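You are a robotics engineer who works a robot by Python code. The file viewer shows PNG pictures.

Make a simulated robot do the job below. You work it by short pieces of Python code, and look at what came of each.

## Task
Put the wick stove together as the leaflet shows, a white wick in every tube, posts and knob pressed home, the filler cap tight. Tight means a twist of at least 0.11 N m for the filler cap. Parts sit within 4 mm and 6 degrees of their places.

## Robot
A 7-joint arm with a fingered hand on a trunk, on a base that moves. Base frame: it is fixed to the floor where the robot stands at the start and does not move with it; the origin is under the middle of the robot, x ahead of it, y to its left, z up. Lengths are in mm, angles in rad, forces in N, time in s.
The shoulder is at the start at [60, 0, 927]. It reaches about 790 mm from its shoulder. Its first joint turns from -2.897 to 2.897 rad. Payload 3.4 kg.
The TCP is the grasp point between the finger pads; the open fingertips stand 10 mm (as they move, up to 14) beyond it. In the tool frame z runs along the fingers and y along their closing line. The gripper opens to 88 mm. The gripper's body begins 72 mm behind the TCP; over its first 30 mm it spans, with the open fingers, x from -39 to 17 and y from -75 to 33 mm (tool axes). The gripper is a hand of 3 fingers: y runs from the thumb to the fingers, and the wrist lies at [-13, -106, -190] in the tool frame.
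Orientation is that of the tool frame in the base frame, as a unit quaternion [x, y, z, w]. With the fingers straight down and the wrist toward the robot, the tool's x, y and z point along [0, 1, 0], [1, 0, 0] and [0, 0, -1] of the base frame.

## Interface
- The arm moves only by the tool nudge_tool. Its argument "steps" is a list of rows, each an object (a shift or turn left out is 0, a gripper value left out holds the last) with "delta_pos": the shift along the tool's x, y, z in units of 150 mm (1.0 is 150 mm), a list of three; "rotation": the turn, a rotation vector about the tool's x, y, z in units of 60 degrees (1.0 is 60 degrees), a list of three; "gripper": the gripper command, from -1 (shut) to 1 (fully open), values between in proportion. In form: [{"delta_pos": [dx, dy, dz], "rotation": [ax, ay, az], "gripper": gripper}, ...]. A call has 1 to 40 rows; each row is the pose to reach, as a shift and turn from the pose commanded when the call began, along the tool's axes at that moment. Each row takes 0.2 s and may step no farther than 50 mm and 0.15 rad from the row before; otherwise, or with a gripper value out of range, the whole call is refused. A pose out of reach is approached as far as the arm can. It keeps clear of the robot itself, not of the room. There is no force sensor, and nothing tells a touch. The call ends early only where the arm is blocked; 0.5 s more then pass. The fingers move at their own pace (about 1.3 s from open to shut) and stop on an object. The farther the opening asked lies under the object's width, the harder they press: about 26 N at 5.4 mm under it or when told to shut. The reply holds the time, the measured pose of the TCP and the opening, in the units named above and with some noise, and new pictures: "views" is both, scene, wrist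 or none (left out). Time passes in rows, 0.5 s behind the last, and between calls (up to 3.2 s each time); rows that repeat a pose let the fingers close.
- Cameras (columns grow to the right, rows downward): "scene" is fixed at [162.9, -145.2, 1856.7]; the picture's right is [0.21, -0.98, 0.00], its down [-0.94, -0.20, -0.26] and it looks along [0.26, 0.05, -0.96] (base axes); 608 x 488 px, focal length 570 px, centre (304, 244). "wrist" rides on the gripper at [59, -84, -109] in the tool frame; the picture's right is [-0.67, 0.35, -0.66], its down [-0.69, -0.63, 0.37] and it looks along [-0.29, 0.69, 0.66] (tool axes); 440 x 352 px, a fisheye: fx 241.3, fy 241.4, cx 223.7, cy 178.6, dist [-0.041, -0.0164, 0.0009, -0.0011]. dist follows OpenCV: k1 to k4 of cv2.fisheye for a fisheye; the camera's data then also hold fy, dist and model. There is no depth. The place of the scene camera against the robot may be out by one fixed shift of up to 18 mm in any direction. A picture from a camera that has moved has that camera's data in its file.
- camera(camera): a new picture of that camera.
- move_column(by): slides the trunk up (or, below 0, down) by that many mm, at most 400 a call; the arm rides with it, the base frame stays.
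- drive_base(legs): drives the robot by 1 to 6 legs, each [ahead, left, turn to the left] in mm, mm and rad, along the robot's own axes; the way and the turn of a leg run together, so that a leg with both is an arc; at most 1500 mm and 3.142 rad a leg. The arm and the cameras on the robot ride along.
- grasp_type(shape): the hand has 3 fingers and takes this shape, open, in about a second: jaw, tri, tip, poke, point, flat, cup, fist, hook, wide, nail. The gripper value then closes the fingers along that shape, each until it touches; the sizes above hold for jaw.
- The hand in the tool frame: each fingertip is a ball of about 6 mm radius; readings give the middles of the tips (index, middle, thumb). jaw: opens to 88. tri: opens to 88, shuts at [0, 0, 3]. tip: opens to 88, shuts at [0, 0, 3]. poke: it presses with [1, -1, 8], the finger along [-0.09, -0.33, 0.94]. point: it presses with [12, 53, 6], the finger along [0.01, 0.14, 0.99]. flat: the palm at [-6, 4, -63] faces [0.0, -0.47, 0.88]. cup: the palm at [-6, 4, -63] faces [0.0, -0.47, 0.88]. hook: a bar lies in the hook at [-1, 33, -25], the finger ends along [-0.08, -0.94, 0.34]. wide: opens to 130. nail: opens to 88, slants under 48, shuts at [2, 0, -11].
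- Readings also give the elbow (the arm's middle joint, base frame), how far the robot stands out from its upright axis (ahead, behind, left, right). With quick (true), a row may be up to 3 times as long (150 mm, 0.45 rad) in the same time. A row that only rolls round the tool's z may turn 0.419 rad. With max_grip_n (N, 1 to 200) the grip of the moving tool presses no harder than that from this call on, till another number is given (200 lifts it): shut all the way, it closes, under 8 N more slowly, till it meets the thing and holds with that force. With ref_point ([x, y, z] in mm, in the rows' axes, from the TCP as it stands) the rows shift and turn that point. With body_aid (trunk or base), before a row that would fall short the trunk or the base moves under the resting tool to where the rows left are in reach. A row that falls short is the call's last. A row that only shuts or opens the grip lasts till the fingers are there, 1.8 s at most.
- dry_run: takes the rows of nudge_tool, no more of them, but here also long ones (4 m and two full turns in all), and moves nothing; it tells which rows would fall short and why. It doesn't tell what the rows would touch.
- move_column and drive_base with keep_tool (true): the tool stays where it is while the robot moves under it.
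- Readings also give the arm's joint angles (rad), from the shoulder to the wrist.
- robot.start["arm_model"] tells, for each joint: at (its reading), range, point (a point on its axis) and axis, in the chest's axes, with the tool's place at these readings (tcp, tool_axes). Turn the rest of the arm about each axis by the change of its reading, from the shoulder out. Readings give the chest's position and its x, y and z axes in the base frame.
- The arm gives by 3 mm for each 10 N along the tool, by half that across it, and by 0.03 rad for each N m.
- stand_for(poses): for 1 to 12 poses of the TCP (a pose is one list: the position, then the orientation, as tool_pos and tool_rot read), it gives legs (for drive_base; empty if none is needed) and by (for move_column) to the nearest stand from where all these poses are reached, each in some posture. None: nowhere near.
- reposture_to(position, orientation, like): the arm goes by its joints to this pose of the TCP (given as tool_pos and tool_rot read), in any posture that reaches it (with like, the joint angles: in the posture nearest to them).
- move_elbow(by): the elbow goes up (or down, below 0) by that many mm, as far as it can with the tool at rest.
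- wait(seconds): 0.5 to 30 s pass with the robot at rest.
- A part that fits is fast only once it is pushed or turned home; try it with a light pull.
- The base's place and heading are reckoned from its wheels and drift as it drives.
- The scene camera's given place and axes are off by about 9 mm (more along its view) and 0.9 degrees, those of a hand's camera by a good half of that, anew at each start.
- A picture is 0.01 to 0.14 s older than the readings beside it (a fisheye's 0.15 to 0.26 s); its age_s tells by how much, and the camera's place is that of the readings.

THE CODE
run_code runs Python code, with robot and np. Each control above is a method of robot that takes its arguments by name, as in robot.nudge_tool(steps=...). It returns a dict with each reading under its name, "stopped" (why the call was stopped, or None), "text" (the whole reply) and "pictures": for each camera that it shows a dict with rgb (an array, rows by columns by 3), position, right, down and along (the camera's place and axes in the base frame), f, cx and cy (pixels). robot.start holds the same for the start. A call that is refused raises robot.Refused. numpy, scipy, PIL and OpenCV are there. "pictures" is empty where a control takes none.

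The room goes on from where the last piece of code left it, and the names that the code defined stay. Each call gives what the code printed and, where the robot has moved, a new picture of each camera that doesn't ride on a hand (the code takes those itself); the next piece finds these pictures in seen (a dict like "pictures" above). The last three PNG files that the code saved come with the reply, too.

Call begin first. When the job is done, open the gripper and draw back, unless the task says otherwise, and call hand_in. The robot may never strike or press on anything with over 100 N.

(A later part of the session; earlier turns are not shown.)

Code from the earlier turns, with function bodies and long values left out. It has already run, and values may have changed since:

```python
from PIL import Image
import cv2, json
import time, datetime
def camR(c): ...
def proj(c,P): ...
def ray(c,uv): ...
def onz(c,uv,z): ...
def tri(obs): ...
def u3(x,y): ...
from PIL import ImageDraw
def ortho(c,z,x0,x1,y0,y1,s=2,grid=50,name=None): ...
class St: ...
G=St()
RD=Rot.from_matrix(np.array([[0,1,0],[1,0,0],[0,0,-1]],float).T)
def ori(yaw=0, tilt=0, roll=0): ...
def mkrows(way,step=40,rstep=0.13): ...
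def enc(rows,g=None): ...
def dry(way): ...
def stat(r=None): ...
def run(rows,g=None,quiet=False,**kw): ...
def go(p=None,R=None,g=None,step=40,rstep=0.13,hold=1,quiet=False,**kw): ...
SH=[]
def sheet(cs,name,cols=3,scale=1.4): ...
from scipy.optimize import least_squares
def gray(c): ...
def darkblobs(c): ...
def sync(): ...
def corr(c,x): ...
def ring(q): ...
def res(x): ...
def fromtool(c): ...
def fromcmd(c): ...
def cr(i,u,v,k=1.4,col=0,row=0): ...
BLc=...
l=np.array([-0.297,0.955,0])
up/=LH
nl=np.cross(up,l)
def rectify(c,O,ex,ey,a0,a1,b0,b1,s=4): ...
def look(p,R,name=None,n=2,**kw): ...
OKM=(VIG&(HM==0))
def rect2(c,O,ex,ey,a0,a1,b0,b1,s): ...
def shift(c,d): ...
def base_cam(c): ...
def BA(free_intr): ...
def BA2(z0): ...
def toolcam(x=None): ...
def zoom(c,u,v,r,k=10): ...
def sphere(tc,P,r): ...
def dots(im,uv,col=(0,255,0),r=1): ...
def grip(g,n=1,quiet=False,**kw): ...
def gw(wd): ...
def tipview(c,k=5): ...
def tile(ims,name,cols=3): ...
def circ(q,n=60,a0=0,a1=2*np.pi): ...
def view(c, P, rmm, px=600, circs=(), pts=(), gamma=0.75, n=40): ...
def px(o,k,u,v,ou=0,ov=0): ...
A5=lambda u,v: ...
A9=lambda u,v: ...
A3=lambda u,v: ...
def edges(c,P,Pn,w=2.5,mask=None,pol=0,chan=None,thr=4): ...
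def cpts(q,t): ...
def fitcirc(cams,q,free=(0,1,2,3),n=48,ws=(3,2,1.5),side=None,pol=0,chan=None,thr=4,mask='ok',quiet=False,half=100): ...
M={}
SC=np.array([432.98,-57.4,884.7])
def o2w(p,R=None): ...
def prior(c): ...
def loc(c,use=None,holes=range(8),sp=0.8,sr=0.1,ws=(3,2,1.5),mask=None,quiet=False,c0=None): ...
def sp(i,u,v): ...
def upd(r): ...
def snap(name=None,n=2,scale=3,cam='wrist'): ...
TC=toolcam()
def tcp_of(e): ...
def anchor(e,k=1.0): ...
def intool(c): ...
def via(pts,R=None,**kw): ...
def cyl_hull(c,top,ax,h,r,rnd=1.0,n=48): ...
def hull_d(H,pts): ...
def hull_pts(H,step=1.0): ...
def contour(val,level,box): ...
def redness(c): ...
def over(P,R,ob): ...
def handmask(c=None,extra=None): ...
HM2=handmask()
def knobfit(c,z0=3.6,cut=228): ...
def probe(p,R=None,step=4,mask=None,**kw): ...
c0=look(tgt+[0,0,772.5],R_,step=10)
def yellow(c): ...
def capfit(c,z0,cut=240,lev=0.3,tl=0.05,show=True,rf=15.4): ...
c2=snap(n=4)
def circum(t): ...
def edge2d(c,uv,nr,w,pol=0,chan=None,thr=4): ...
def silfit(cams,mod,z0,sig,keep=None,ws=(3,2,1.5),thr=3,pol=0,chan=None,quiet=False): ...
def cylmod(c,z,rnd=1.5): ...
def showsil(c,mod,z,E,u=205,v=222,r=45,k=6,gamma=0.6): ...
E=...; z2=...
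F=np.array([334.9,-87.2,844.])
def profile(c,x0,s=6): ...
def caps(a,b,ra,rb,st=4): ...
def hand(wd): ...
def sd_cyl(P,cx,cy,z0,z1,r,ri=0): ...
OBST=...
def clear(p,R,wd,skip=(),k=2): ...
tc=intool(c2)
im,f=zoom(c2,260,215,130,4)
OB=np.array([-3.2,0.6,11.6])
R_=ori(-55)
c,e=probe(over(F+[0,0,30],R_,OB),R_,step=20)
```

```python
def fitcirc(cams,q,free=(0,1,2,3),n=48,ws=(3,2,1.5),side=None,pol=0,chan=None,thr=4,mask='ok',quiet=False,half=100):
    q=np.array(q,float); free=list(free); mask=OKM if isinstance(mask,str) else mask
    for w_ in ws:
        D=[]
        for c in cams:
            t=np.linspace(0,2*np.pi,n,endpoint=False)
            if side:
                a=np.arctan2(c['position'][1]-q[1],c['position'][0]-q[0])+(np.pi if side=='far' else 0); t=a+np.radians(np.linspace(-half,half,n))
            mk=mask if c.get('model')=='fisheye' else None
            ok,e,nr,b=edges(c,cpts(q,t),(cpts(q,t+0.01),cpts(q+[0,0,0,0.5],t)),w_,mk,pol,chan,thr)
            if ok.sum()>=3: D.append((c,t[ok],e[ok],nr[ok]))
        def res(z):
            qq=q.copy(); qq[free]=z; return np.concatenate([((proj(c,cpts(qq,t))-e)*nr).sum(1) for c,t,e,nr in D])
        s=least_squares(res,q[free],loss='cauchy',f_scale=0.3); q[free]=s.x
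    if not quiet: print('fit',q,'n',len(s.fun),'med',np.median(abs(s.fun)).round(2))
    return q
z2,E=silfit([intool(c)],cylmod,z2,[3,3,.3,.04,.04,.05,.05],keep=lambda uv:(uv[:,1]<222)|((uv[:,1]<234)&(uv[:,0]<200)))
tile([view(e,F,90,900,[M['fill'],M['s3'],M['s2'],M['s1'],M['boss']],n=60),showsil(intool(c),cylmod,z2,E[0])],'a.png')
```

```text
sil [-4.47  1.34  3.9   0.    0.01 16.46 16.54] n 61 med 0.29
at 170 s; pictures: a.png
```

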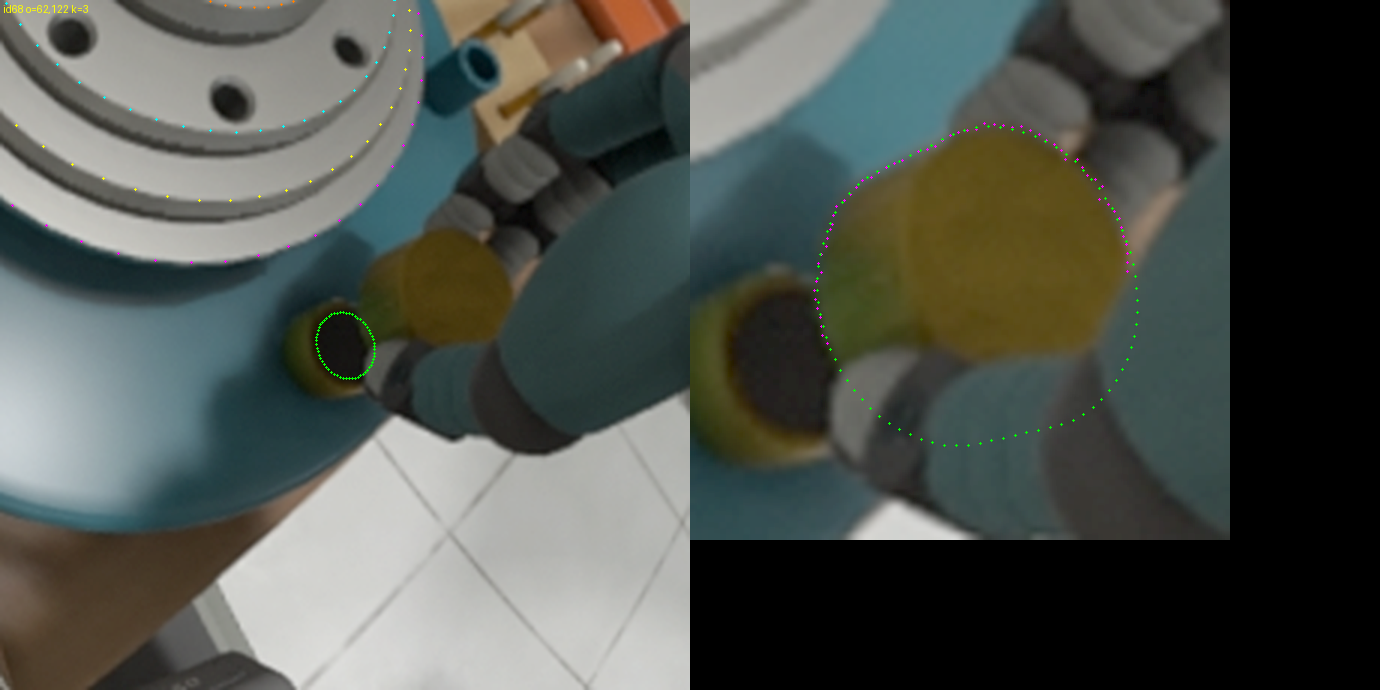

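```python
OB=np.array([-3.7,0.8,11.7])
c,e=probe(over(F+[0,0,4],R_,OB),R_,step=12); anchor(e)
ims=[]
for dz in (-1,-4,-7,-10,-13):
    c,e=probe(over(F+[0,0,dz],R_,OB),R_); ims.append(view(e,F,35,500))
    if tcp_of(e)[0][2]-G.p[2]>1.2: break
print(tcp_of(e)[0]+R_.apply(OB)-F)
tile(ims,'a.png')
```

```text
cmd [337.47 -84.42 859.7 ] vis-cmd [-0.67  0.18  0.05] read-cmd [-1.37  0.92  0.5 ] rot [-0.01 -0.12  0.22] w 24.7
anchor [-0.67  0.18  0.05] [-0.01 -0.12  0.22]
cmd [337.47 -84.42 854.7 ] vis-cmd [ 0.6  -0.38 -0.25] read-cmd [-0.57  0.72  0.4 ] rot [-0.18  0.25 -0.29] w 24.7
cmd [337.47 -84.42 851.7 ] vis-cmd [ 1.09 -0.68 -0.39] read-cmd [ 0.13  0.32 -0.2 ] rot [-0.13  0.33 -0.24] w 24.7
cmd [337.47 -84.42 848.7 ] vis-cmd [ 0.61 -0.16 -0.62] read-cmd [-0.17 -0.68 -0.7 ] rot [-0.06  0.41 -0.31] w 24.8
cmd [337.47 -84.42 845.7 ] vis-cmd [ 0.29 -0.27  0.74] read-cmd [-1.07  0.52  1.4 ] rot [-0.17  0.33 -0.26] w 23.9
cmd [337.47 -84.42 842.7 ] vis-cmd [ 0.19 -0.56  2.8 ] read-cmd [-0.37 -0.48  3.7 ] rot [-0.26  0.19 -0.24] w 24.3
[  0.19  -0.56 -10.2 ]
at 177 s; pictures: scene, a.png
```

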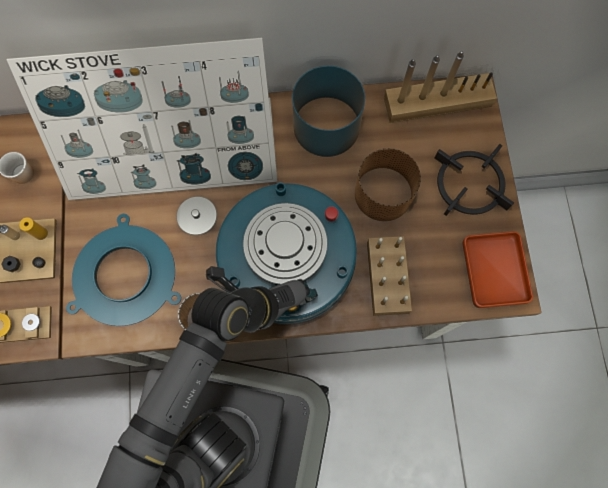

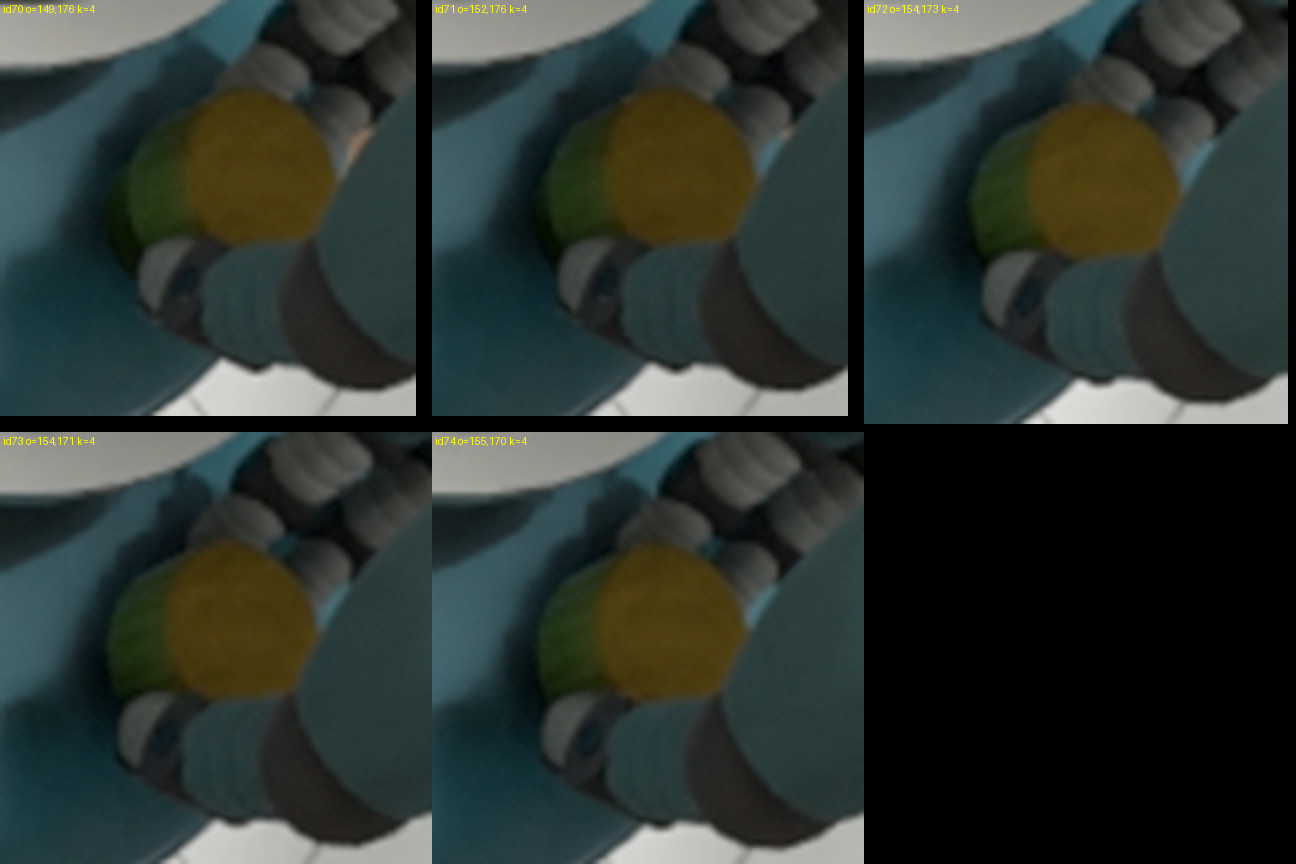

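```python
def arc(y0,y1,z,st=6,ob=None):
    ob=OB if ob is None else ob; n=max(1,int(np.ceil(abs(y1-y0)/st))); rows=[]
    for yw in np.linspace(y0,y1,n+1)[1:]:
        p=over(F,ori(yw),ob); p[2]=z; rows.append((p,ori(yw)))
    return rows
def chk(tag=''):
    c=snap(); e=loc(c,mask=HM2,quiet=True); a,Ra=tcp_of(e)
    print(tag,'vis',a-G.p,'rd',G.mp-G.p,'yawlag vis %.2f rd %.2f'%(np.degrees((Ra*G.R.inv()).as_rotvec()[2]),np.degrees((G.mR*G.R.inv()).as_rotvec()[2])),'w',G.w,'tips',G.last['fingertips']); return c,e
go([G.p[0],G.p[1],845.2],quiet=True,max_grip_n=10); chk('start')
ims=[]
for a,b in((-55,-70),(-70,-86),(-86,-102)):
    rows=arc(a,b,845.0); run(rows+[rows[-1]]*2,quiet=True); c,e=chk(b); ims.append(view(e,F,45,550))
tile(ims,'a.png')
```

```text
start vis [ 0.11 -0.59  0.9 ] rd [-1.17 -1.08  1.4 ] yawlag vis -0.28 rd -0.20 w 25.1 tips [[4.5, 16.7, 2.8], [-8.9, 17.8, 2.6], [0.3, -18.7, 2.1]]
-70 vis [-0.01  0.88  0.86] rd [-1.4  -0.52  1.5 ] yawlag vis 0.24 rd 0.28 w 25.3 tips [[5.3, 17.9, 2.9], [-8.2, 19.3, 2.4], [0.3, -18.7, 2.1]]
-86 vis [-0.07  0.74  0.81] rd [-1.24  0.14  0.5 ] yawlag vis 0.09 rd 0.13 w 25.4 tips [[5.0, 16.8, 3.2], [-8.2, 19.3, 2.4], [0.4, -20.0, 1.5]]
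-102 vis [0.03 0.6  0.44] rd [-0.39  0.49  0.  ] yawlag vis 0.12 rd 0.18 w 25.4 tips [[5.0, 16.8, 3.2], [-8.2, 19.3, 2.4], [0.1, -19.2, 2.0]]
at 181 s; pictures: scene, a.png
```

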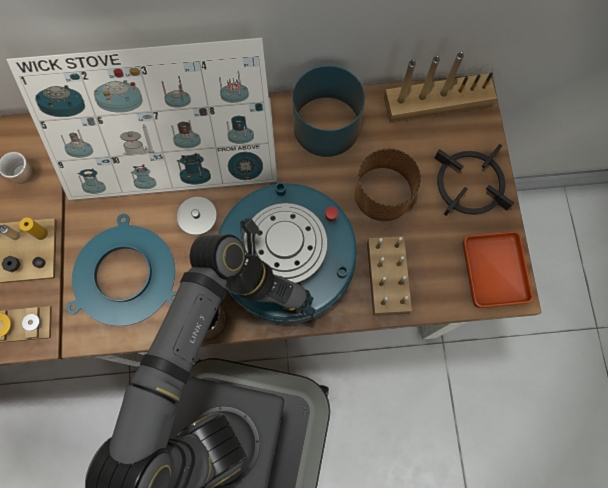

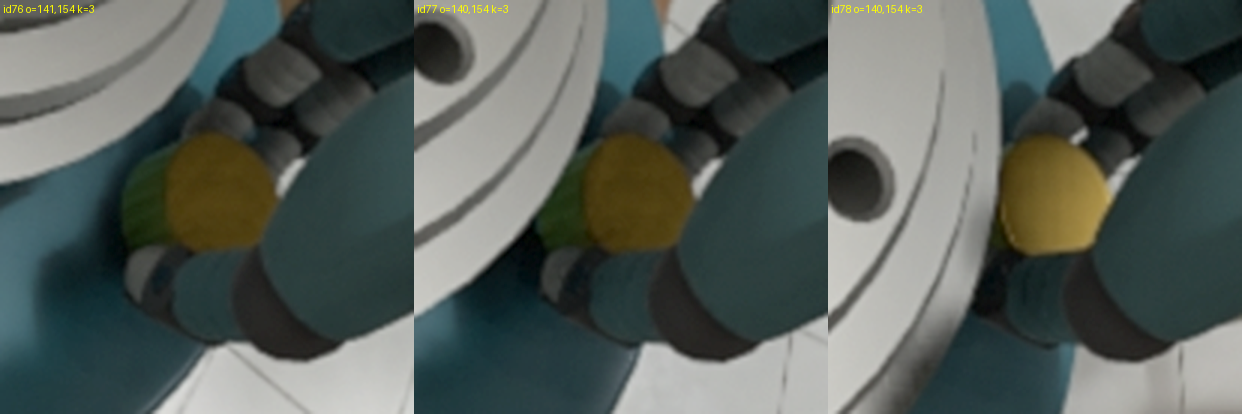

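```python
def capmod(c,z): return cyl_hull(c,np.array([z[0],z[1],z[2]]),[0,0,-1],16.5,16.45,1.5)
CAPZ=[851.]
def stroke(z=845.0,y0=-52,y1=-102,meas=True):
    grip(gw(41),n=2,quiet=True)
    yw=np.degrees((G.R*RD.inv()).as_rotvec()[2])
    rows=arc(yw,y0+2,z,7)+arc(y0+2,y0,z); run(rows+[rows[-1]]*2,quiet=True)
    c,e=chk('open'); im=None
    zc,E=silfit([e],capmod,[F[0],F[1],CAPZ[-1]],[.05,.05,3],keep=lambda uv:(uv[:,1]<228)&(uv[:,0]<226),quiet=True); CAPZ.append(zc[2]); print('   cap top',zc[2].round(2)); im=showsil(e,capmod,zc,E[0],k=5)
    grip(gw(20),n=3,quiet=True)
    out=[]
    for a,b in((y0,(y0+y1)/2),((y0+y1)/2,y1)):
        rows=arc(a,b,z-0.8,5); run(rows+[rows[-1]]*2,quiet=True); c,e=chk(b); out.append(np.degrees((G.mR*G.R.inv()).as_rotvec()[2]))
    return im,out
ims=[]
for i in range(3):
    im,o=stroke(); ims.append(im)
    if max(o)>0.6: break
tile(ims,'a.png')
```

```text
open vis [ 1.    0.23 -0.53] rd [-0.42 -0.11 -0.8 ] yawlag vis 0.05 rd -0.08 w 40.5 tips [[5.0, 26.5, 2.8], [-9.3, 26.1, 2.4], [0.4, -27.4, 3.3]]
   cap top 851.35
-77.0 vis [ 0.84  0.57 -0.31] rd [-0.03  0.29  0.2 ] yawlag vis -0.11 rd -0.14 w 25.4 tips [[5.5, 17.0, 3.2], [-9.6, 19.4, 3.1], [0.4, -20.1, 3.3]]
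-102 vis [ 1.53 -1.28 -0.58] rd [0.51 0.39 0.5 ] yawlag vis -0.06 rd -0.06 w 24.0 tips [[5.5, 17.0, 3.2], [-10.7, 19.7, 2.8], [0.4, -20.1, 3.3]]
open vis [ 0.86  0.18 -0.62] rd [-0.32 -0.01 -0.3 ] yawlag vis 0.08 rd 0.07 w 39.1 tips [[5.3, 26.4, 4.2], [-10.0, 25.8, 4.1], [0.2, -26.9, 2.6]]
   cap top 851.33
-77.0 vis [ 1.13 -0.16 -0.87] rd [ 0.67 -0.21 -0.2 ] yawlag vis -0.05 rd -0.26 w 26.9 tips [[5.8, 17.2, 3.1], [-8.6, 18.5, 3.5], [-0.7, -21.2, 2.1]]
-102 vis [ 0.78 -0.61 -1.05] rd [0.11 0.29 0.  ] yawlag vis -0.11 rd -0.17 w 27.3 tips [[5.8, 17.2, 3.1], [-8.6, 18.5, 3.5], [-0.7, -21.2, 2.1]]
open vis [ 0.99 -0.09 -0.91] rd [-0.02 -0.51 -0.2 ] yawlag vis -0.24 rd -0.30 w 40.1 tips [[5.7, 25.8, 3.0], [-9.9, 25.8, 3.2], [0.1, -26.7, 2.1]]
   cap top 850.88
-77.0 vis [ 0.62  0.4  -0.35] rd [ 0.17 -0.81 -0.4 ] yawlag vis -0.13 rd -0.14 w 25.6 tips [[5.2, 17.2, 2.6], [-9.8, 18.1, 3.9], [-1.1, -21.7, 2.1]]
-102 vis [-1.13 -0.69 -0.64] rd [-1.09 -0.41  0.6 ] yawlag vis -0.19 rd -0.17 w 26.1 tips [[5.2, 17.2, 2.6], [-9.8, 18.3, 2.8], [0.5, -19.3, 1.9]]
at 207 s; pictures: scene, a.png
```

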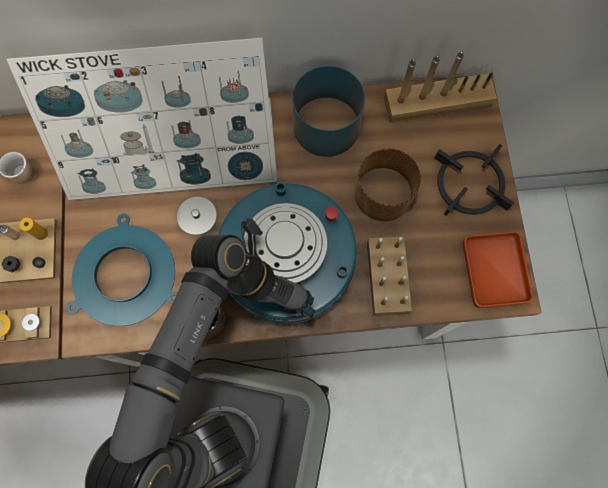

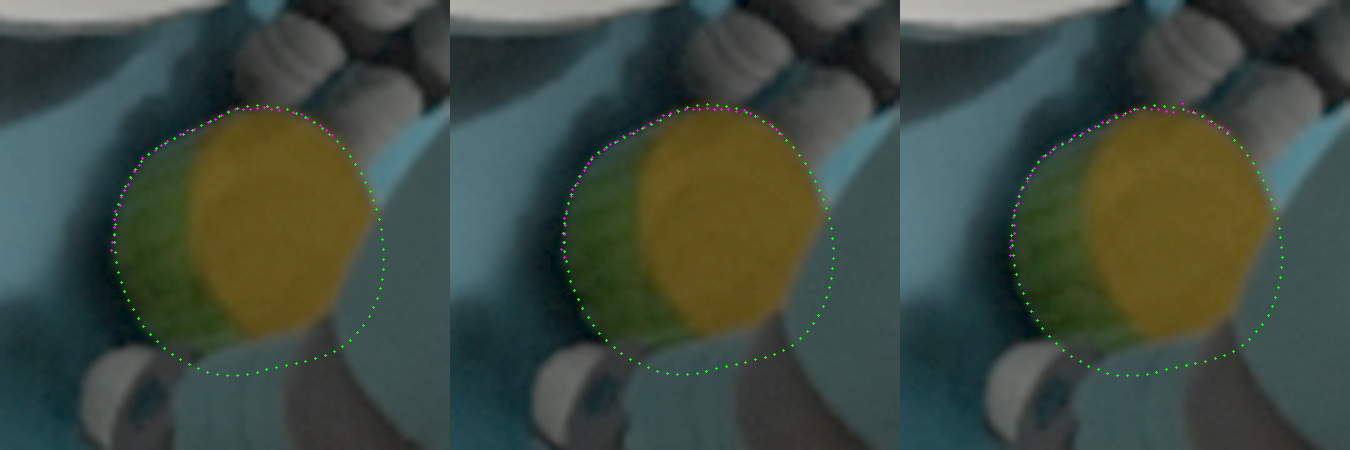

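```python
ims=[]
for i in range(3):
    im,o=stroke(z=844.6); ims.append(im)
    if max(o)>0.6: break
tile(ims,'a.png')
```

```text
open vis [ 0.51 -0.07 -0.37] rd [ 0.58  1.19 -0.1 ] yawlag vis -0.11 rd -0.08 w 40.5 tips [[4.6, 25.4, 2.5], [-9.8, 27.2, 4.6], [-0.4, -26.9, 1.1]]
   cap top 850.44
-77.0 vis [ 1.14 -0.77 -0.33] rd [ 0.37  0.29 -0.1 ] yawlag vis -0.21 rd -0.26 w 27.4 tips [[4.5, 17.4, 2.7], [-9.4, 18.8, 2.7], [-0.1, -20.0, 1.9]]
-102 vis [ 0.45  0.18 -0.68] rd [ 0.21 -0.21 -0.5 ] yawlag vis -0.35 rd -0.29 w 28.0 tips [[5.0, 18.3, 3.4], [-9.4, 18.8, 2.7], [-0.1, -20.0, 1.9]]
open vis [ 0.09 -0.34 -0.84] rd [-0.52 -1.21 -0.8 ] yawlag vis -0.15 rd -0.19 w 40.4 tips [[5.1, 25.0, 3.8], [-9.0, 26.5, 3.4], [0.2, -26.7, 1.6]]
   cap top 850.71
-77.0 vis [ 0.94 -0.47 -0.33] rd [-0.43  0.09  0.2 ] yawlag vis -0.14 rd -0.14 w 25.5 tips [[4.8, 16.7, 3.4], [-10.5, 18.8, 2.9], [0.0, -20.1, 1.9]]
-102 vis [ 0.98  0.18 -0.6 ] rd [-0.49  0.09  1.4 ] yawlag vis -0.08 rd -0.06 w 25.2 tips [[4.8, 16.7, 3.4], [-9.6, 19.2, 3.9], [-0.9, -19.9, 1.5]]
open vis [ 0.29 -0.77 -0.93] rd [-1.32  0.19 -1.2 ] yawlag vis -0.26 rd -0.30 w 40.7 tips [[4.9, 26.5, 2.7], [-9.9, 26.6, 2.5], [0.1, -27.1, 3.0]]
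   cap top 850.52
-77.0 vis [ 0.7   0.53 -0.6 ] rd [-1.23 -0.81 -0.6 ] yawlag vis -0.03 rd -0.14 w 26.2 tips [[5.0, 16.9, 4.3], [-10.2, 19.0, 4.3], [0.0, -19.7, 1.7]]
-102 vis [ 1.27 -0.9  -1.16] rd [-1.09 -0.21 -0.  ] yawlag vis -0.17 rd -0.17 w 25.3 tips [[5.6, 16.7, 2.9], [-9.1, 19.8, 3.2], [-1.1, -19.8, 2.3]]
at 234 s; pictures: scene, a.png
```

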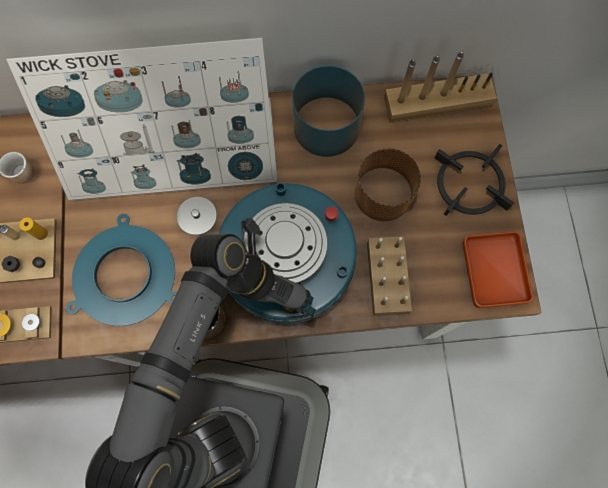

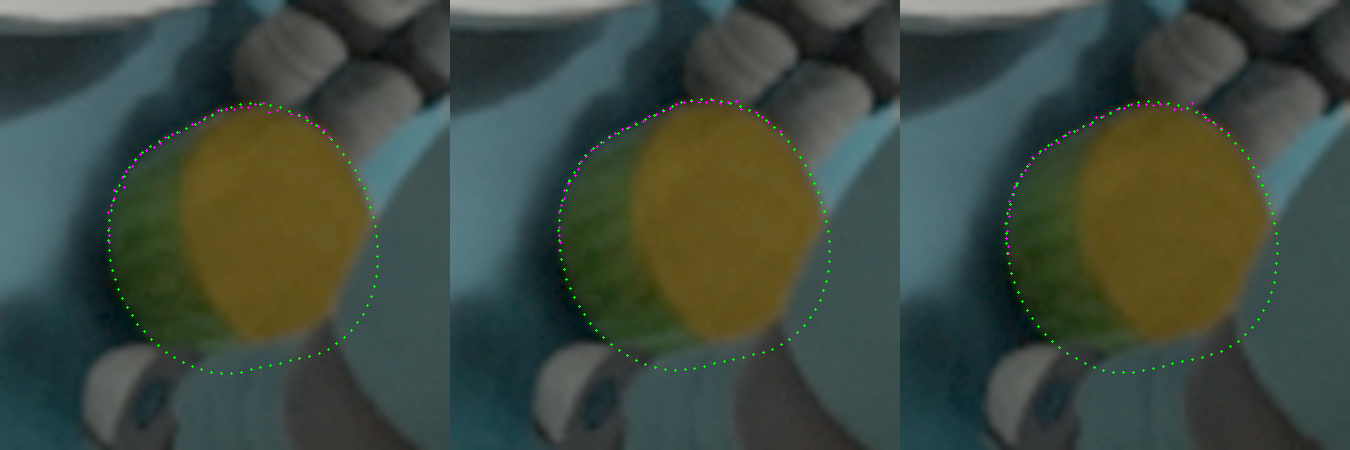

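```python
def unwrap(e,zt,a0=70,a1=200,s=6):
    A,Z=np.meshgrid(np.radians(np.arange(a0,a1,0.2)),zt-np.arange(0,16,1/s))
    P=np.c_[F[0]+16.3*np.cos(A).ravel(),F[1]+16.3*np.sin(A).ravel(),Z.ravel()]; uv=proj(e,P).astype(np.float32)
    g=cv2.remap(e['rgb'].astype(np.float32),uv[:,0].reshape(A.shape),uv[:,1].reshape(A.shape),cv2.INTER_CUBIC).mean(2); return g
op=[c for c in SH if c['id']>78 and c['rd']['width']>38]
ims=[]
for c in op:
    e=loc(c,mask=HM2,quiet=True); g=unwrap(e,850.8); h_=g-cv2.GaussianBlur(g,(0,0),20); ims.append(Image.fromarray(np.clip(128+h_*25,0,255).astype(np.uint8)).convert('RGB'))
tile(ims,'a.png',1)
print([c['id'] for c in op])
```

```text
[79, 82, 85, 88, 91, 94]
at 234 s; pictures: a.png
```

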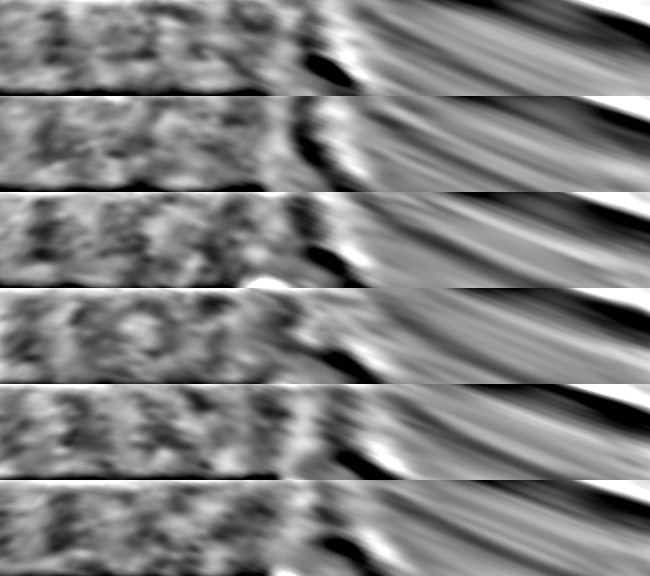

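```python
rows=arc(-102,-102,846.5); run(rows*3,quiet=True); chk('pull 2.5')
rows=arc(-102,-102,844.0); run(rows*3,quiet=True); chk('back')
ims=[]
for i in range(3):
    im,o=stroke(z=844.4); ims.append(im)
    if max(o)>0.5: break
tile(ims,'a.png')
```

```text
pull 2.5 vis [ 1.17 -0.15 -1.45] rd [-0.09  0.39 -0.4 ] yawlag vis -0.25 rd -0.17 w 24.5 tips [[5.6, 16.7, 2.9], [-9.8, 19.6, 3.1], [-0.4, -19.4, 2.8]]
back vis [ 1.09 -1.49 -0.6 ] rd [-0.69 -0.61  1.1 ] yawlag vis -0.15 rd -0.17 w 24.2 tips [[5.6, 16.7, 2.9], [-9.8, 19.6, 3.1], [-0.4, -19.4, 2.8]]
open vis [ 0.77  0.08 -0.67] rd [ 1.68 -0.61  0.1 ] yawlag vis -0.10 rd -0.08 w 37.7 tips [[4.9, 26.5, 4.8], [-9.9, 25.9, 3.1], [-1.2, -26.9, 3.2]]
   cap top 849.7
-77.0 vis [ 0.9   0.67 -0.39] rd [-0.03  1.19  1.6 ] yawlag vis -0.29 rd -0.26 w 25.1 tips [[4.8, 18.6, 2.8], [-10.3, 18.1, 3.0], [0.2, -19.1, 2.2]]
-102 vis [ 0.45  0.31 -0.66] rd [-1.29  0.49 -1.2 ] yawlag vis 0.05 rd -0.05 w 25.1 tips [[4.8, 18.6, 2.8], [-10.3, 18.1, 3.0], [0.2, -19.1, 2.2]]
open vis [ 0.48 -0.06 -0.41] rd [-0.72  0.79  0.1 ] yawlag vis -0.12 rd -0.08 w 39.2 tips [[5.6, 26.8, 2.8], [-9.1, 25.5, 3.1], [0.1, -26.7, 2.7]]
   cap top 849.0
-77.0 vis [ 1.13  0.43 -0.19] rd [ 0.57 -0.61  0.1 ] yawlag vis -0.20 rd -0.26 w 25.3 tips [[6.1, 16.6, 2.8], [-9.4, 18.7, 3.2], [-1.1, -19.3, 2.6]]
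-102 vis [ 0.93 -1.1  -0.06] rd [ 0.01 -0.51 -0.2 ] yawlag vis -0.15 rd -0.06 w 26.0 tips [[4.9, 17.2, 2.6], [-9.4, 18.7, 3.2], [-0.8, -19.7, 1.5]]
open vis [ 1.01  0.31 -0.51] rd [-0.32  0.39 -0.1 ] yawlag vis -0.16 rd -0.08 w 39.9 tips [[5.0, 26.0, 3.5], [-9.0, 25.9, 2.9], [-0.8, -27.2, 2.9]]
   cap top 849.37
-77.0 vis [0.97 0.08 0.06] rd [0.97 0.39 0.2 ] yawlag vis -0.19 rd -0.37 w 24.8 tips [[5.4, 16.7, 2.6], [-9.5, 19.3, 4.1], [-1.0, -21.2, 2.9]]
-102 vis [ 0.44 -0.01 -0.44] rd [-1.19 -0.31  1.2 ] yawlag vis -0.17 rd 0.07 w 25.2 tips [[5.2, 16.8, 3.6], [-9.4, 18.6, 2.8], [0.9, -19.7, 1.3]]
at 262 s; pictures: scene, a.png
```

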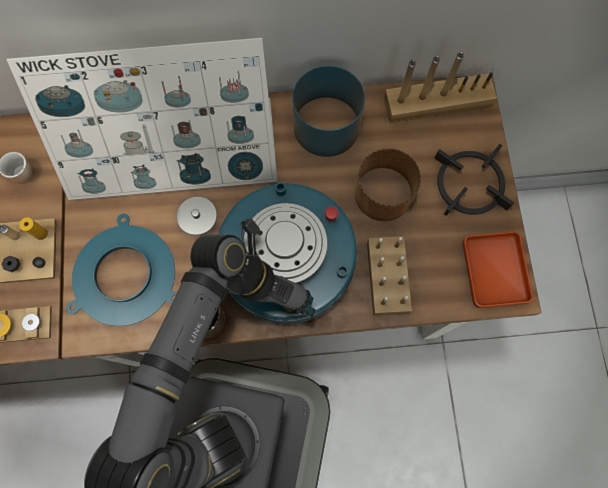

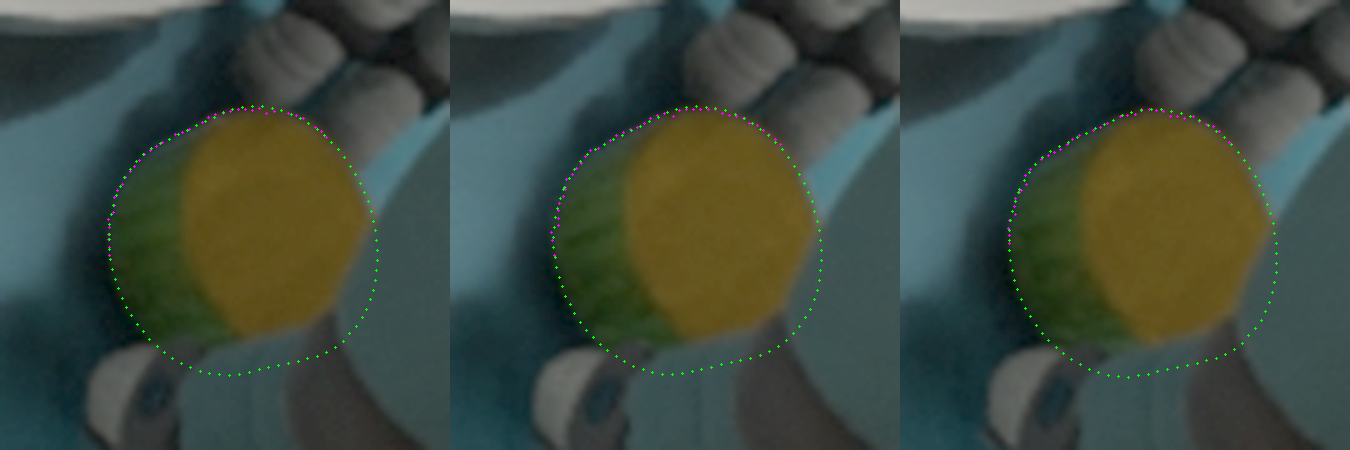

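```python
ims=[]
for i in range(3):
    im,o=stroke(z=844.0); ims.append(im)
    if max(o)>0.35: break
tile(ims,'a.png')
```

```text
open vis [ 0.7  -0.19 -1.07] rd [-0.12 -0.81 -0.9 ] yawlag vis -0.12 rd -0.30 w 39.9 tips [[5.4, 25.8, 2.6], [-10.2, 26.2, 3.6], [0.2, -27.2, 2.6]]
   cap top 848.99
-77.0 vis [ 1.19 -0.61 -1.07] rd [-0.33 -0.21 -1.  ] yawlag vis -0.23 rd -0.14 w 27.3 tips [[5.0, 18.1, 3.5], [-9.3, 19.0, 2.5], [0.3, -20.7, 1.8]]
-102 vis [ 0.76 -0.11 -1.35] rd [-0.59  0.09 -0.5 ] yawlag vis -0.09 rd -0.17 w 27.3 tips [[5.0, 18.1, 3.5], [-9.3, 19.0, 2.5], [0.3, -20.7, 1.8]]
open vis [ 1.22 -0.58  0.12] rd [-0.92 -0.51  0.4 ] yawlag vis -0.22 rd -0.19 w 39.3 tips [[4.9, 26.2, 2.3], [-9.3, 27.0, 3.3], [0.0, -27.8, 2.0]]
   cap top 849.23
-77.0 vis [0.82 0.61 0.08] rd [0.47 0.99 1.1 ] yawlag vis -0.31 rd -0.26 w 24.8 tips [[6.3, 17.1, 2.8], [-8.9, 19.0, 2.8], [0.5, -20.0, 2.9]]
-102 vis [ 0.53 -0.07 -0.32] rd [-0.79  0.49 -0.2 ] yawlag vis 0.06 rd 0.18 w 24.7 tips [[6.3, 17.1, 2.8], [-8.9, 19.0, 2.8], [0.2, -19.9, 1.1]]
open vis [ 0.99  0.23 -0.85] rd [-2.22 -0.91 -0.5 ] yawlag vis -0.07 rd -0.08 w 38.9 tips [[4.6, 25.5, 3.9], [-9.0, 25.9, 4.0], [0.5, -26.7, 2.8]]
   cap top 848.52
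-77.0 vis [ 1.05  0.87 -0.26] rd [-0.73  0.19  0.1 ] yawlag vis -0.30 rd -0.26 w 23.6 tips [[5.6, 17.1, 3.5], [-8.7, 19.0, 4.5], [0.3, -19.3, 2.2]]
-102 vis [ 0.81 -0.58 -0.82] rd [-0.29 -0.01 -0.3 ] yawlag vis -0.00 rd 0.07 w 24.8 tips [[4.5, 17.6, 3.4], [-8.8, 18.3, 3.5], [0.3, -19.3, 2.2]]
at 288 s; pictures: scene, a.png
```

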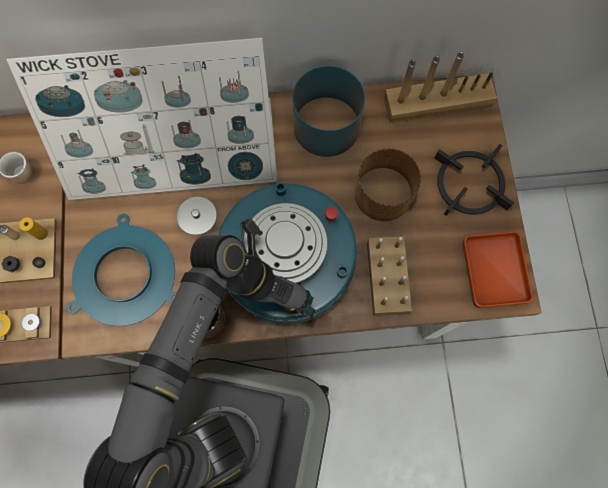

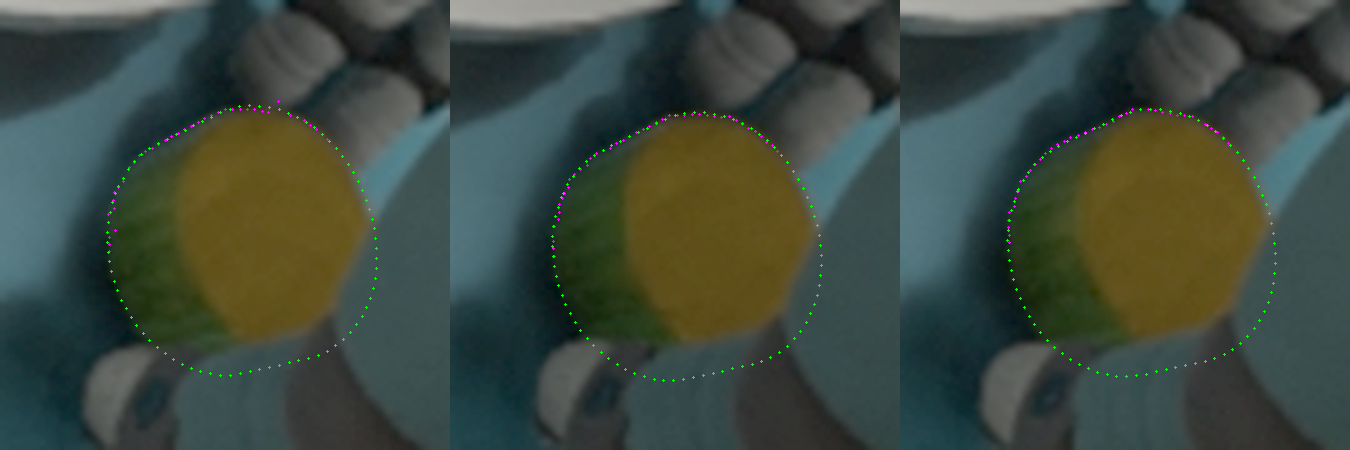

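```python
def snapf(n=16):
    c=snap(n=1); acc=[c['rgb'].astype(np.float32)]+[robot.camera(camera='wrist')['pictures']['wrist']['rgb'].astype(np.float32) for _ in range(n-1)]
    c['f32']=np.mean(acc,0); c['rgb']=c['f32'].round().astype(np.uint8); return c
def unwrap_t(c,ctr,zt,a0=-75,a1=25,s=6):
    # in tool frame; ctr = cap axis (x,y), zt = cap top z in tool
    A,Z=np.meshgrid(np.radians(np.arange(a0,a1,0.1)),zt+np.arange(0,16,1/s))
    P=np.c_[ctr[0]+16.3*np.cos(A).ravel(),ctr[1]+16.3*np.sin(A).ravel(),Z.ravel()]; uv=proj(TC,P).astype(np.float32)
    return cv2.remap(c['f32'].mean(2),uv[:,0].reshape(A.shape),uv[:,1].reshape(A.shape),cv2.INTER_CUBIC)
def hp(g,k=40): return Image.fromarray(np.clip(128+(g-cv2.GaussianBlur(g,(0,0),sigmaX=40,sigmaY=3))*k,0,255).astype(np.uint8)).convert('RGB')
t0=time.time()
z=843.5
grip(gw(41),n=2,quiet=True); rows=arc(-102,-52,z,7); run(rows+[rows[-1]]*2,quiet=True); grip(gw(20),n=3,quiet=True)
KN=[]
for yw in(-55,-58,-61,-64):
    run(arc(yw+1,yw,z)*3,quiet=True); KN.append(snapf(14))
print(time.time()-t0)
tile([hp(unwrap_t(c,(-3.7,0.8),-5.5)) for c in KN],'a.png',1)
im,f=zoom(KN[0],205,222,40,10); Image.fromarray(np.clip(np.asarray(im)*3.0,0,255).astype(np.uint8)).save('b.png')
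```

```text
44.17981481552124
at 297 s; pictures: scene, a.png, b.png
```

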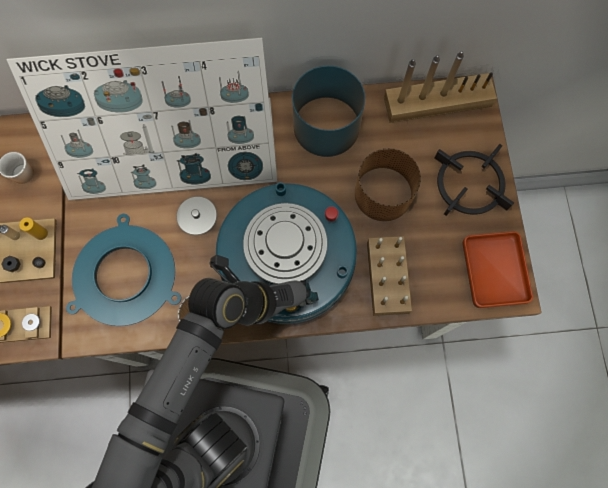

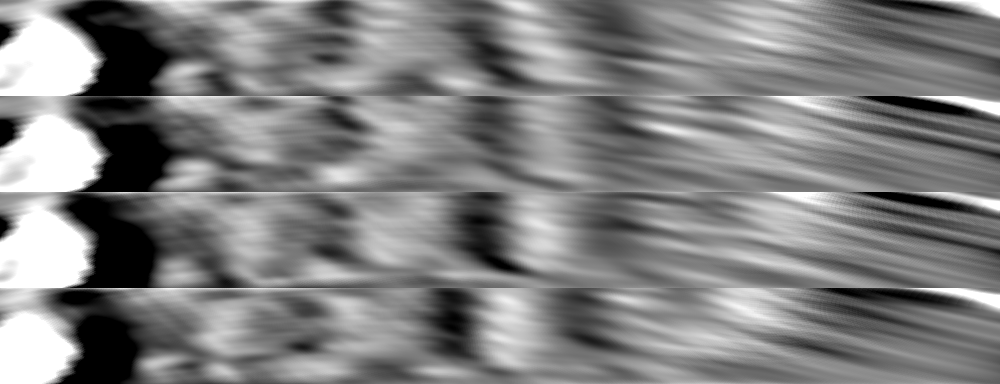

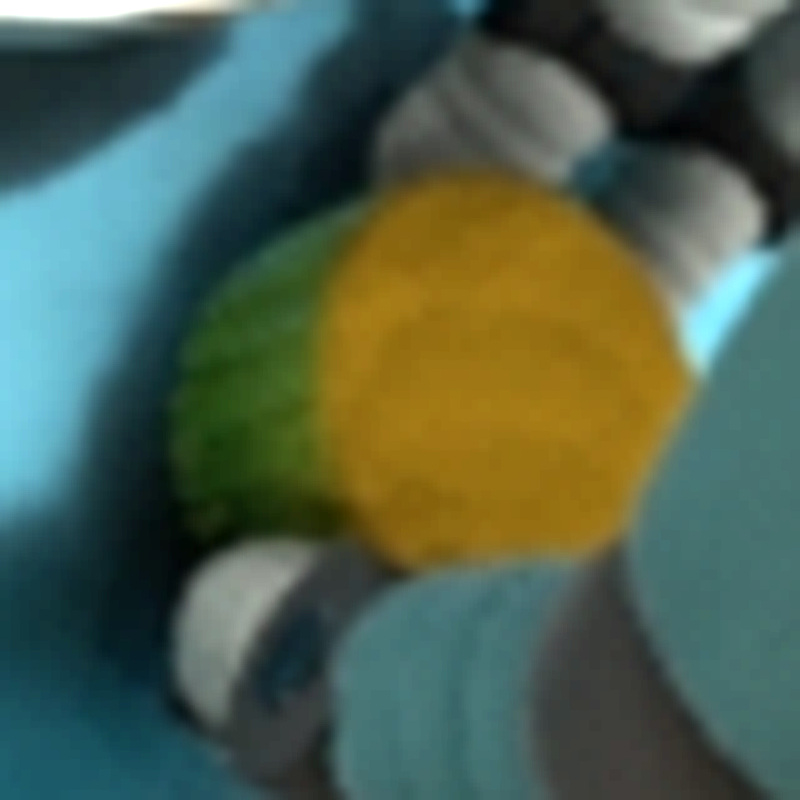

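```python
for yw in(-67,-70,-73,-76):
    run(arc(yw+1,yw,z)*3,quiet=True); KN.append(snapf(12)); chk(yw)
tile([hp(unwrap_t(c,(-3.7,0.8),-5.5)) for c in KN],'a.png',1)
tile([Image.fromarray(np.clip(np.asarray(zoom(c,210,218,40,5)[0])*2.5,0,255).astype(np.uint8)) for c in KN],'b.png',4)
```

```text
-67 vis [ 0.47  0.21 -0.6 ] rd [-0.99 -0.38  0.4 ] yawlag vis 0.10 rd -0.04 w 25.8 tips [[6.3, 18.3, 2.9], [-10.2, 18.6, 3.0], [1.2, -19.8, 3.3]]
-70 vis [ 0.24  0.56 -0.32] rd [-1.2  -0.32  0.7 ] yawlag vis -0.05 rd 0.04 w 24.9 tips [[4.8, 18.8, 3.4], [-10.2, 18.6, 3.0], [1.2, -19.8, 3.3]]
-73 vis [ 0.71 -0.63 -0.44] rd [-1.2  -0.15  0.8 ] yawlag vis -0.06 rd 0.02 w 24.5 tips [[5.5, 18.1, 2.6], [-9.0, 19.0, 3.8], [0.0, -19.4, 3.3]]
-76 vis [ 0.78  0.4  -0.18] rd [-0.8   1.23  0.1 ] yawlag vis 0.14 rd 0.25 w 24.5 tips [[5.6, 16.7, 2.1], [-9.4, 18.9, 2.9], [0.1, -20.0, 3.7]]
at 300 s; pictures: scene, a.png, b.png
```

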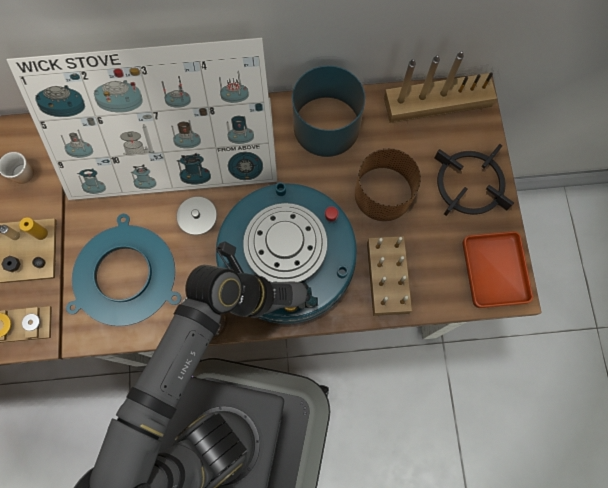

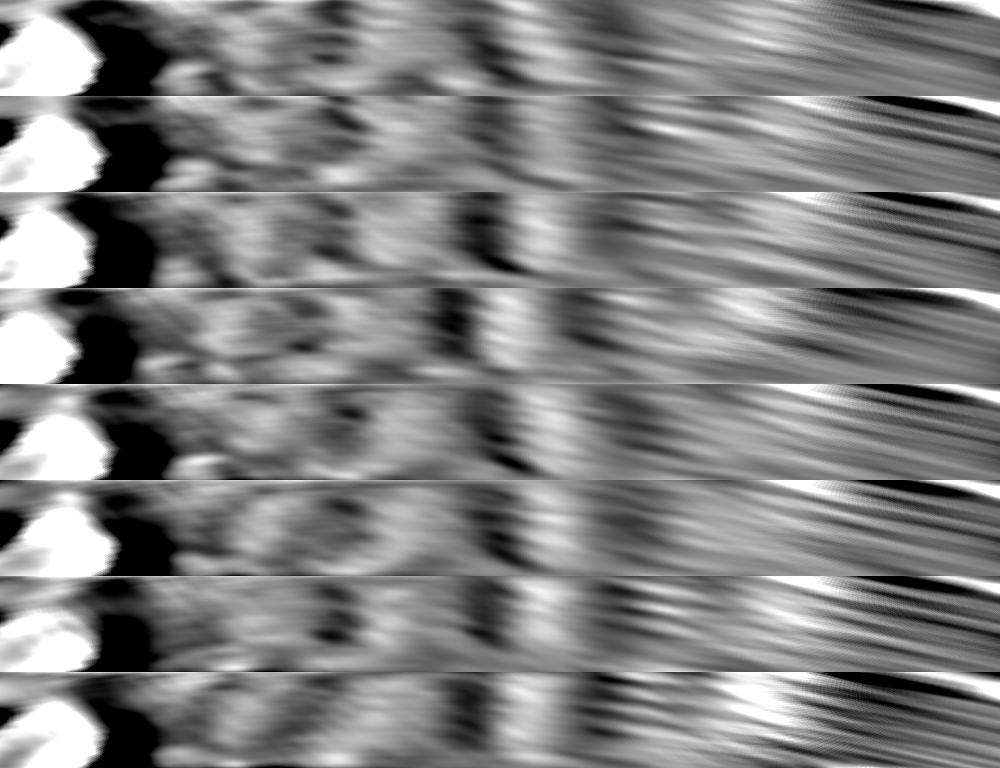

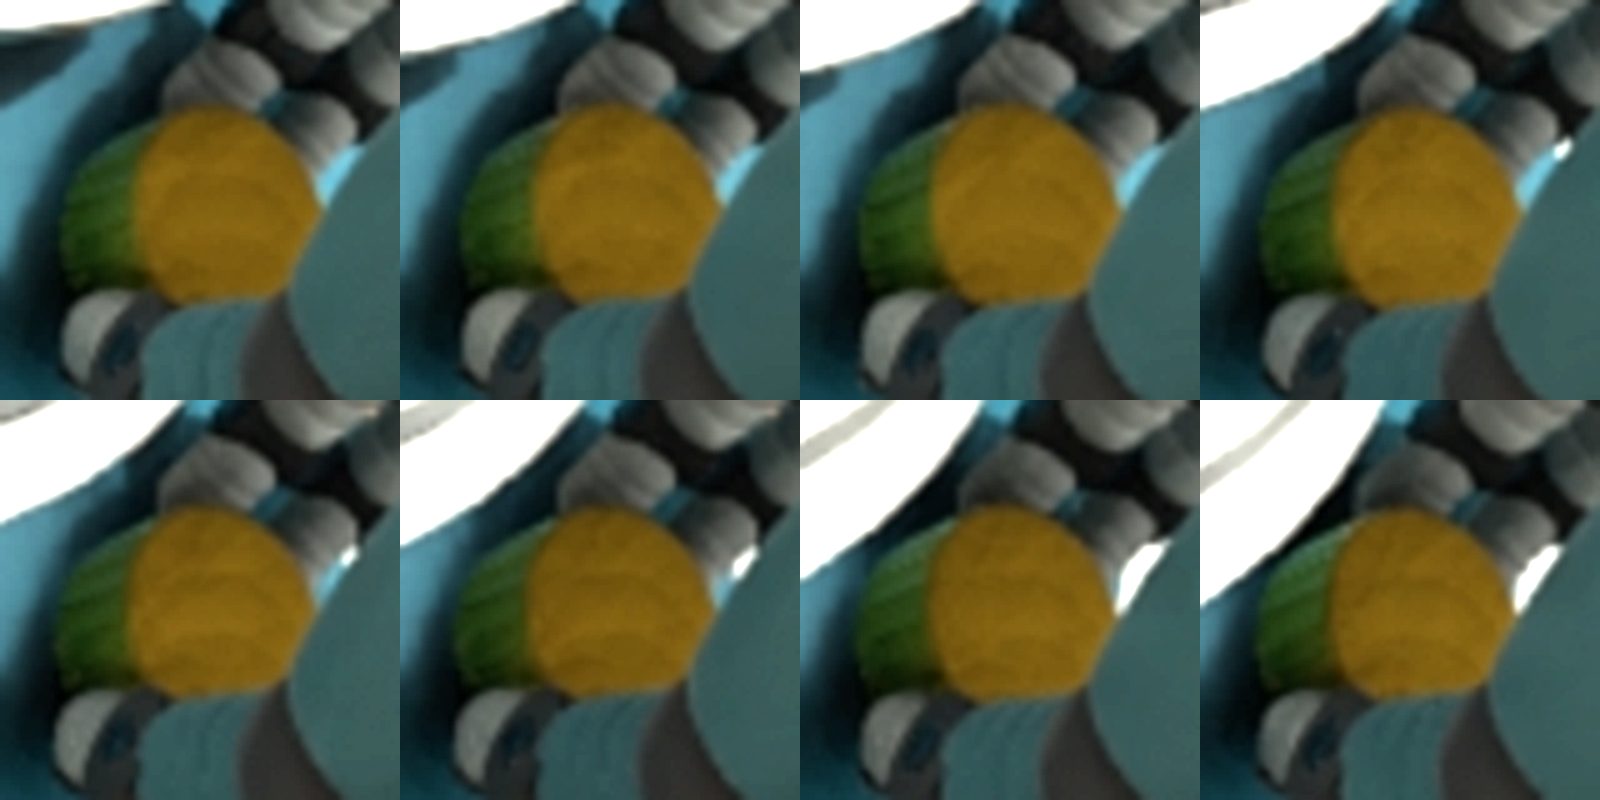

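```python
def stroke2(z=843.3,n=8):
    grip(gw(41),n=2,quiet=True)
    yw=np.degrees((G.R*RD.inv()).as_rotvec()[2]); rows=arc(yw,-52,z,7); run(rows+[rows[-1]]*2,quiet=True)
    c,e=chk('open'); zc,E=silfit([e],capmod,[F[0],F[1],CAPZ[-1]],[.05,.05,3],keep=lambda uv:(uv[:,1]<228)&(uv[:,0]<226),quiet=True); CAPZ.append(zc[2]); print('   cap top',zc[2].round(2))
    grip(gw(20),n=3,quiet=True); K=[]; a=-52
    for b in(-60,-65,-70):
        rows=arc(a,b,z,4); run(rows+[rows[-1]]*2,quiet=True); K.append(snapf(n)); a=b
    chk(b)
    rows=arc(a,-102,z,5); run(rows+[rows[-1]]*2,quiet=True); chk(-102)
    return [hp(unwrap_t(c,(-3.7,0.8),-5.0)) for c in K]+[Image.new('RGB',(1000,96))]
rows=arc(-76,-102,z,5); run(rows+[rows[-1]]*2,quiet=True); chk(-102)
ims=stroke2()+stroke2()
tile(ims,'a.png',1)
```

```text
-102 vis [-0.03  0.63 -0.51] rd [-0.89 -0.61  0.  ] yawlag vis -0.07 rd 0.07 w 24.5 tips [[5.0, 16.9, 3.7], [-9.4, 18.9, 3.4], [0.1, -20.0, 3.7]]
open vis [ 0.31 -1.23 -1.2 ] rd [-0.62 -0.81 -0.7 ] yawlag vis -0.46 rd -0.19 w 40.5 tips [[5.4, 26.1, 3.5], [-10.0, 25.5, 3.2], [-0.2, -28.2, 2.8]]
   cap top 848.79
-70 vis [ 0.36 -0.15 -0.83] rd [ 1.1  -0.62 -1.9 ] yawlag vis -0.00 rd 0.04 w 24.9 tips [[5.1, 17.2, 3.2], [-9.1, 18.9, 2.2], [0.4, -19.8, 2.2]]
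-102 vis [ 1.8  -0.45  0.46] rd [ 0.41 -0.91 -0.3 ] yawlag vis -0.03 rd 0.07 w 23.6 tips [[5.1, 15.7, 3.3], [-9.1, 18.9, 2.2], [1.5, -19.0, 2.7]]
open vis [ 0.84 -1.41 -0.74] rd [-0.22 -0.91  0.  ] yawlag vis -0.49 rd -0.30 w 39.7 tips [[4.9, 25.6, 3.0], [-10.4, 26.9, 4.1], [-0.2, -27.1, 2.7]]
   cap top 848.93
-70 vis [ 0.38  0.27 -0.5 ] rd [-0.6  -0.52  0.  ] yawlag vis 0.23 rd 0.28 w 23.6 tips [[5.9, 16.0, 2.5], [-9.9, 17.6, 3.8], [-0.5, -20.1, 2.7]]
-102 vis [ 4.92 -1.91 -1.43] rd [ 2.91 -1.41  0.3 ] yawlag vis 0.10 rd -0.05 w 23.6 tips [[4.6, 13.8, 2.6], [-8.9, 18.9, 4.3], [3.4, -17.4, 1.5]]
at 324 s; pictures: scene, a.png
```

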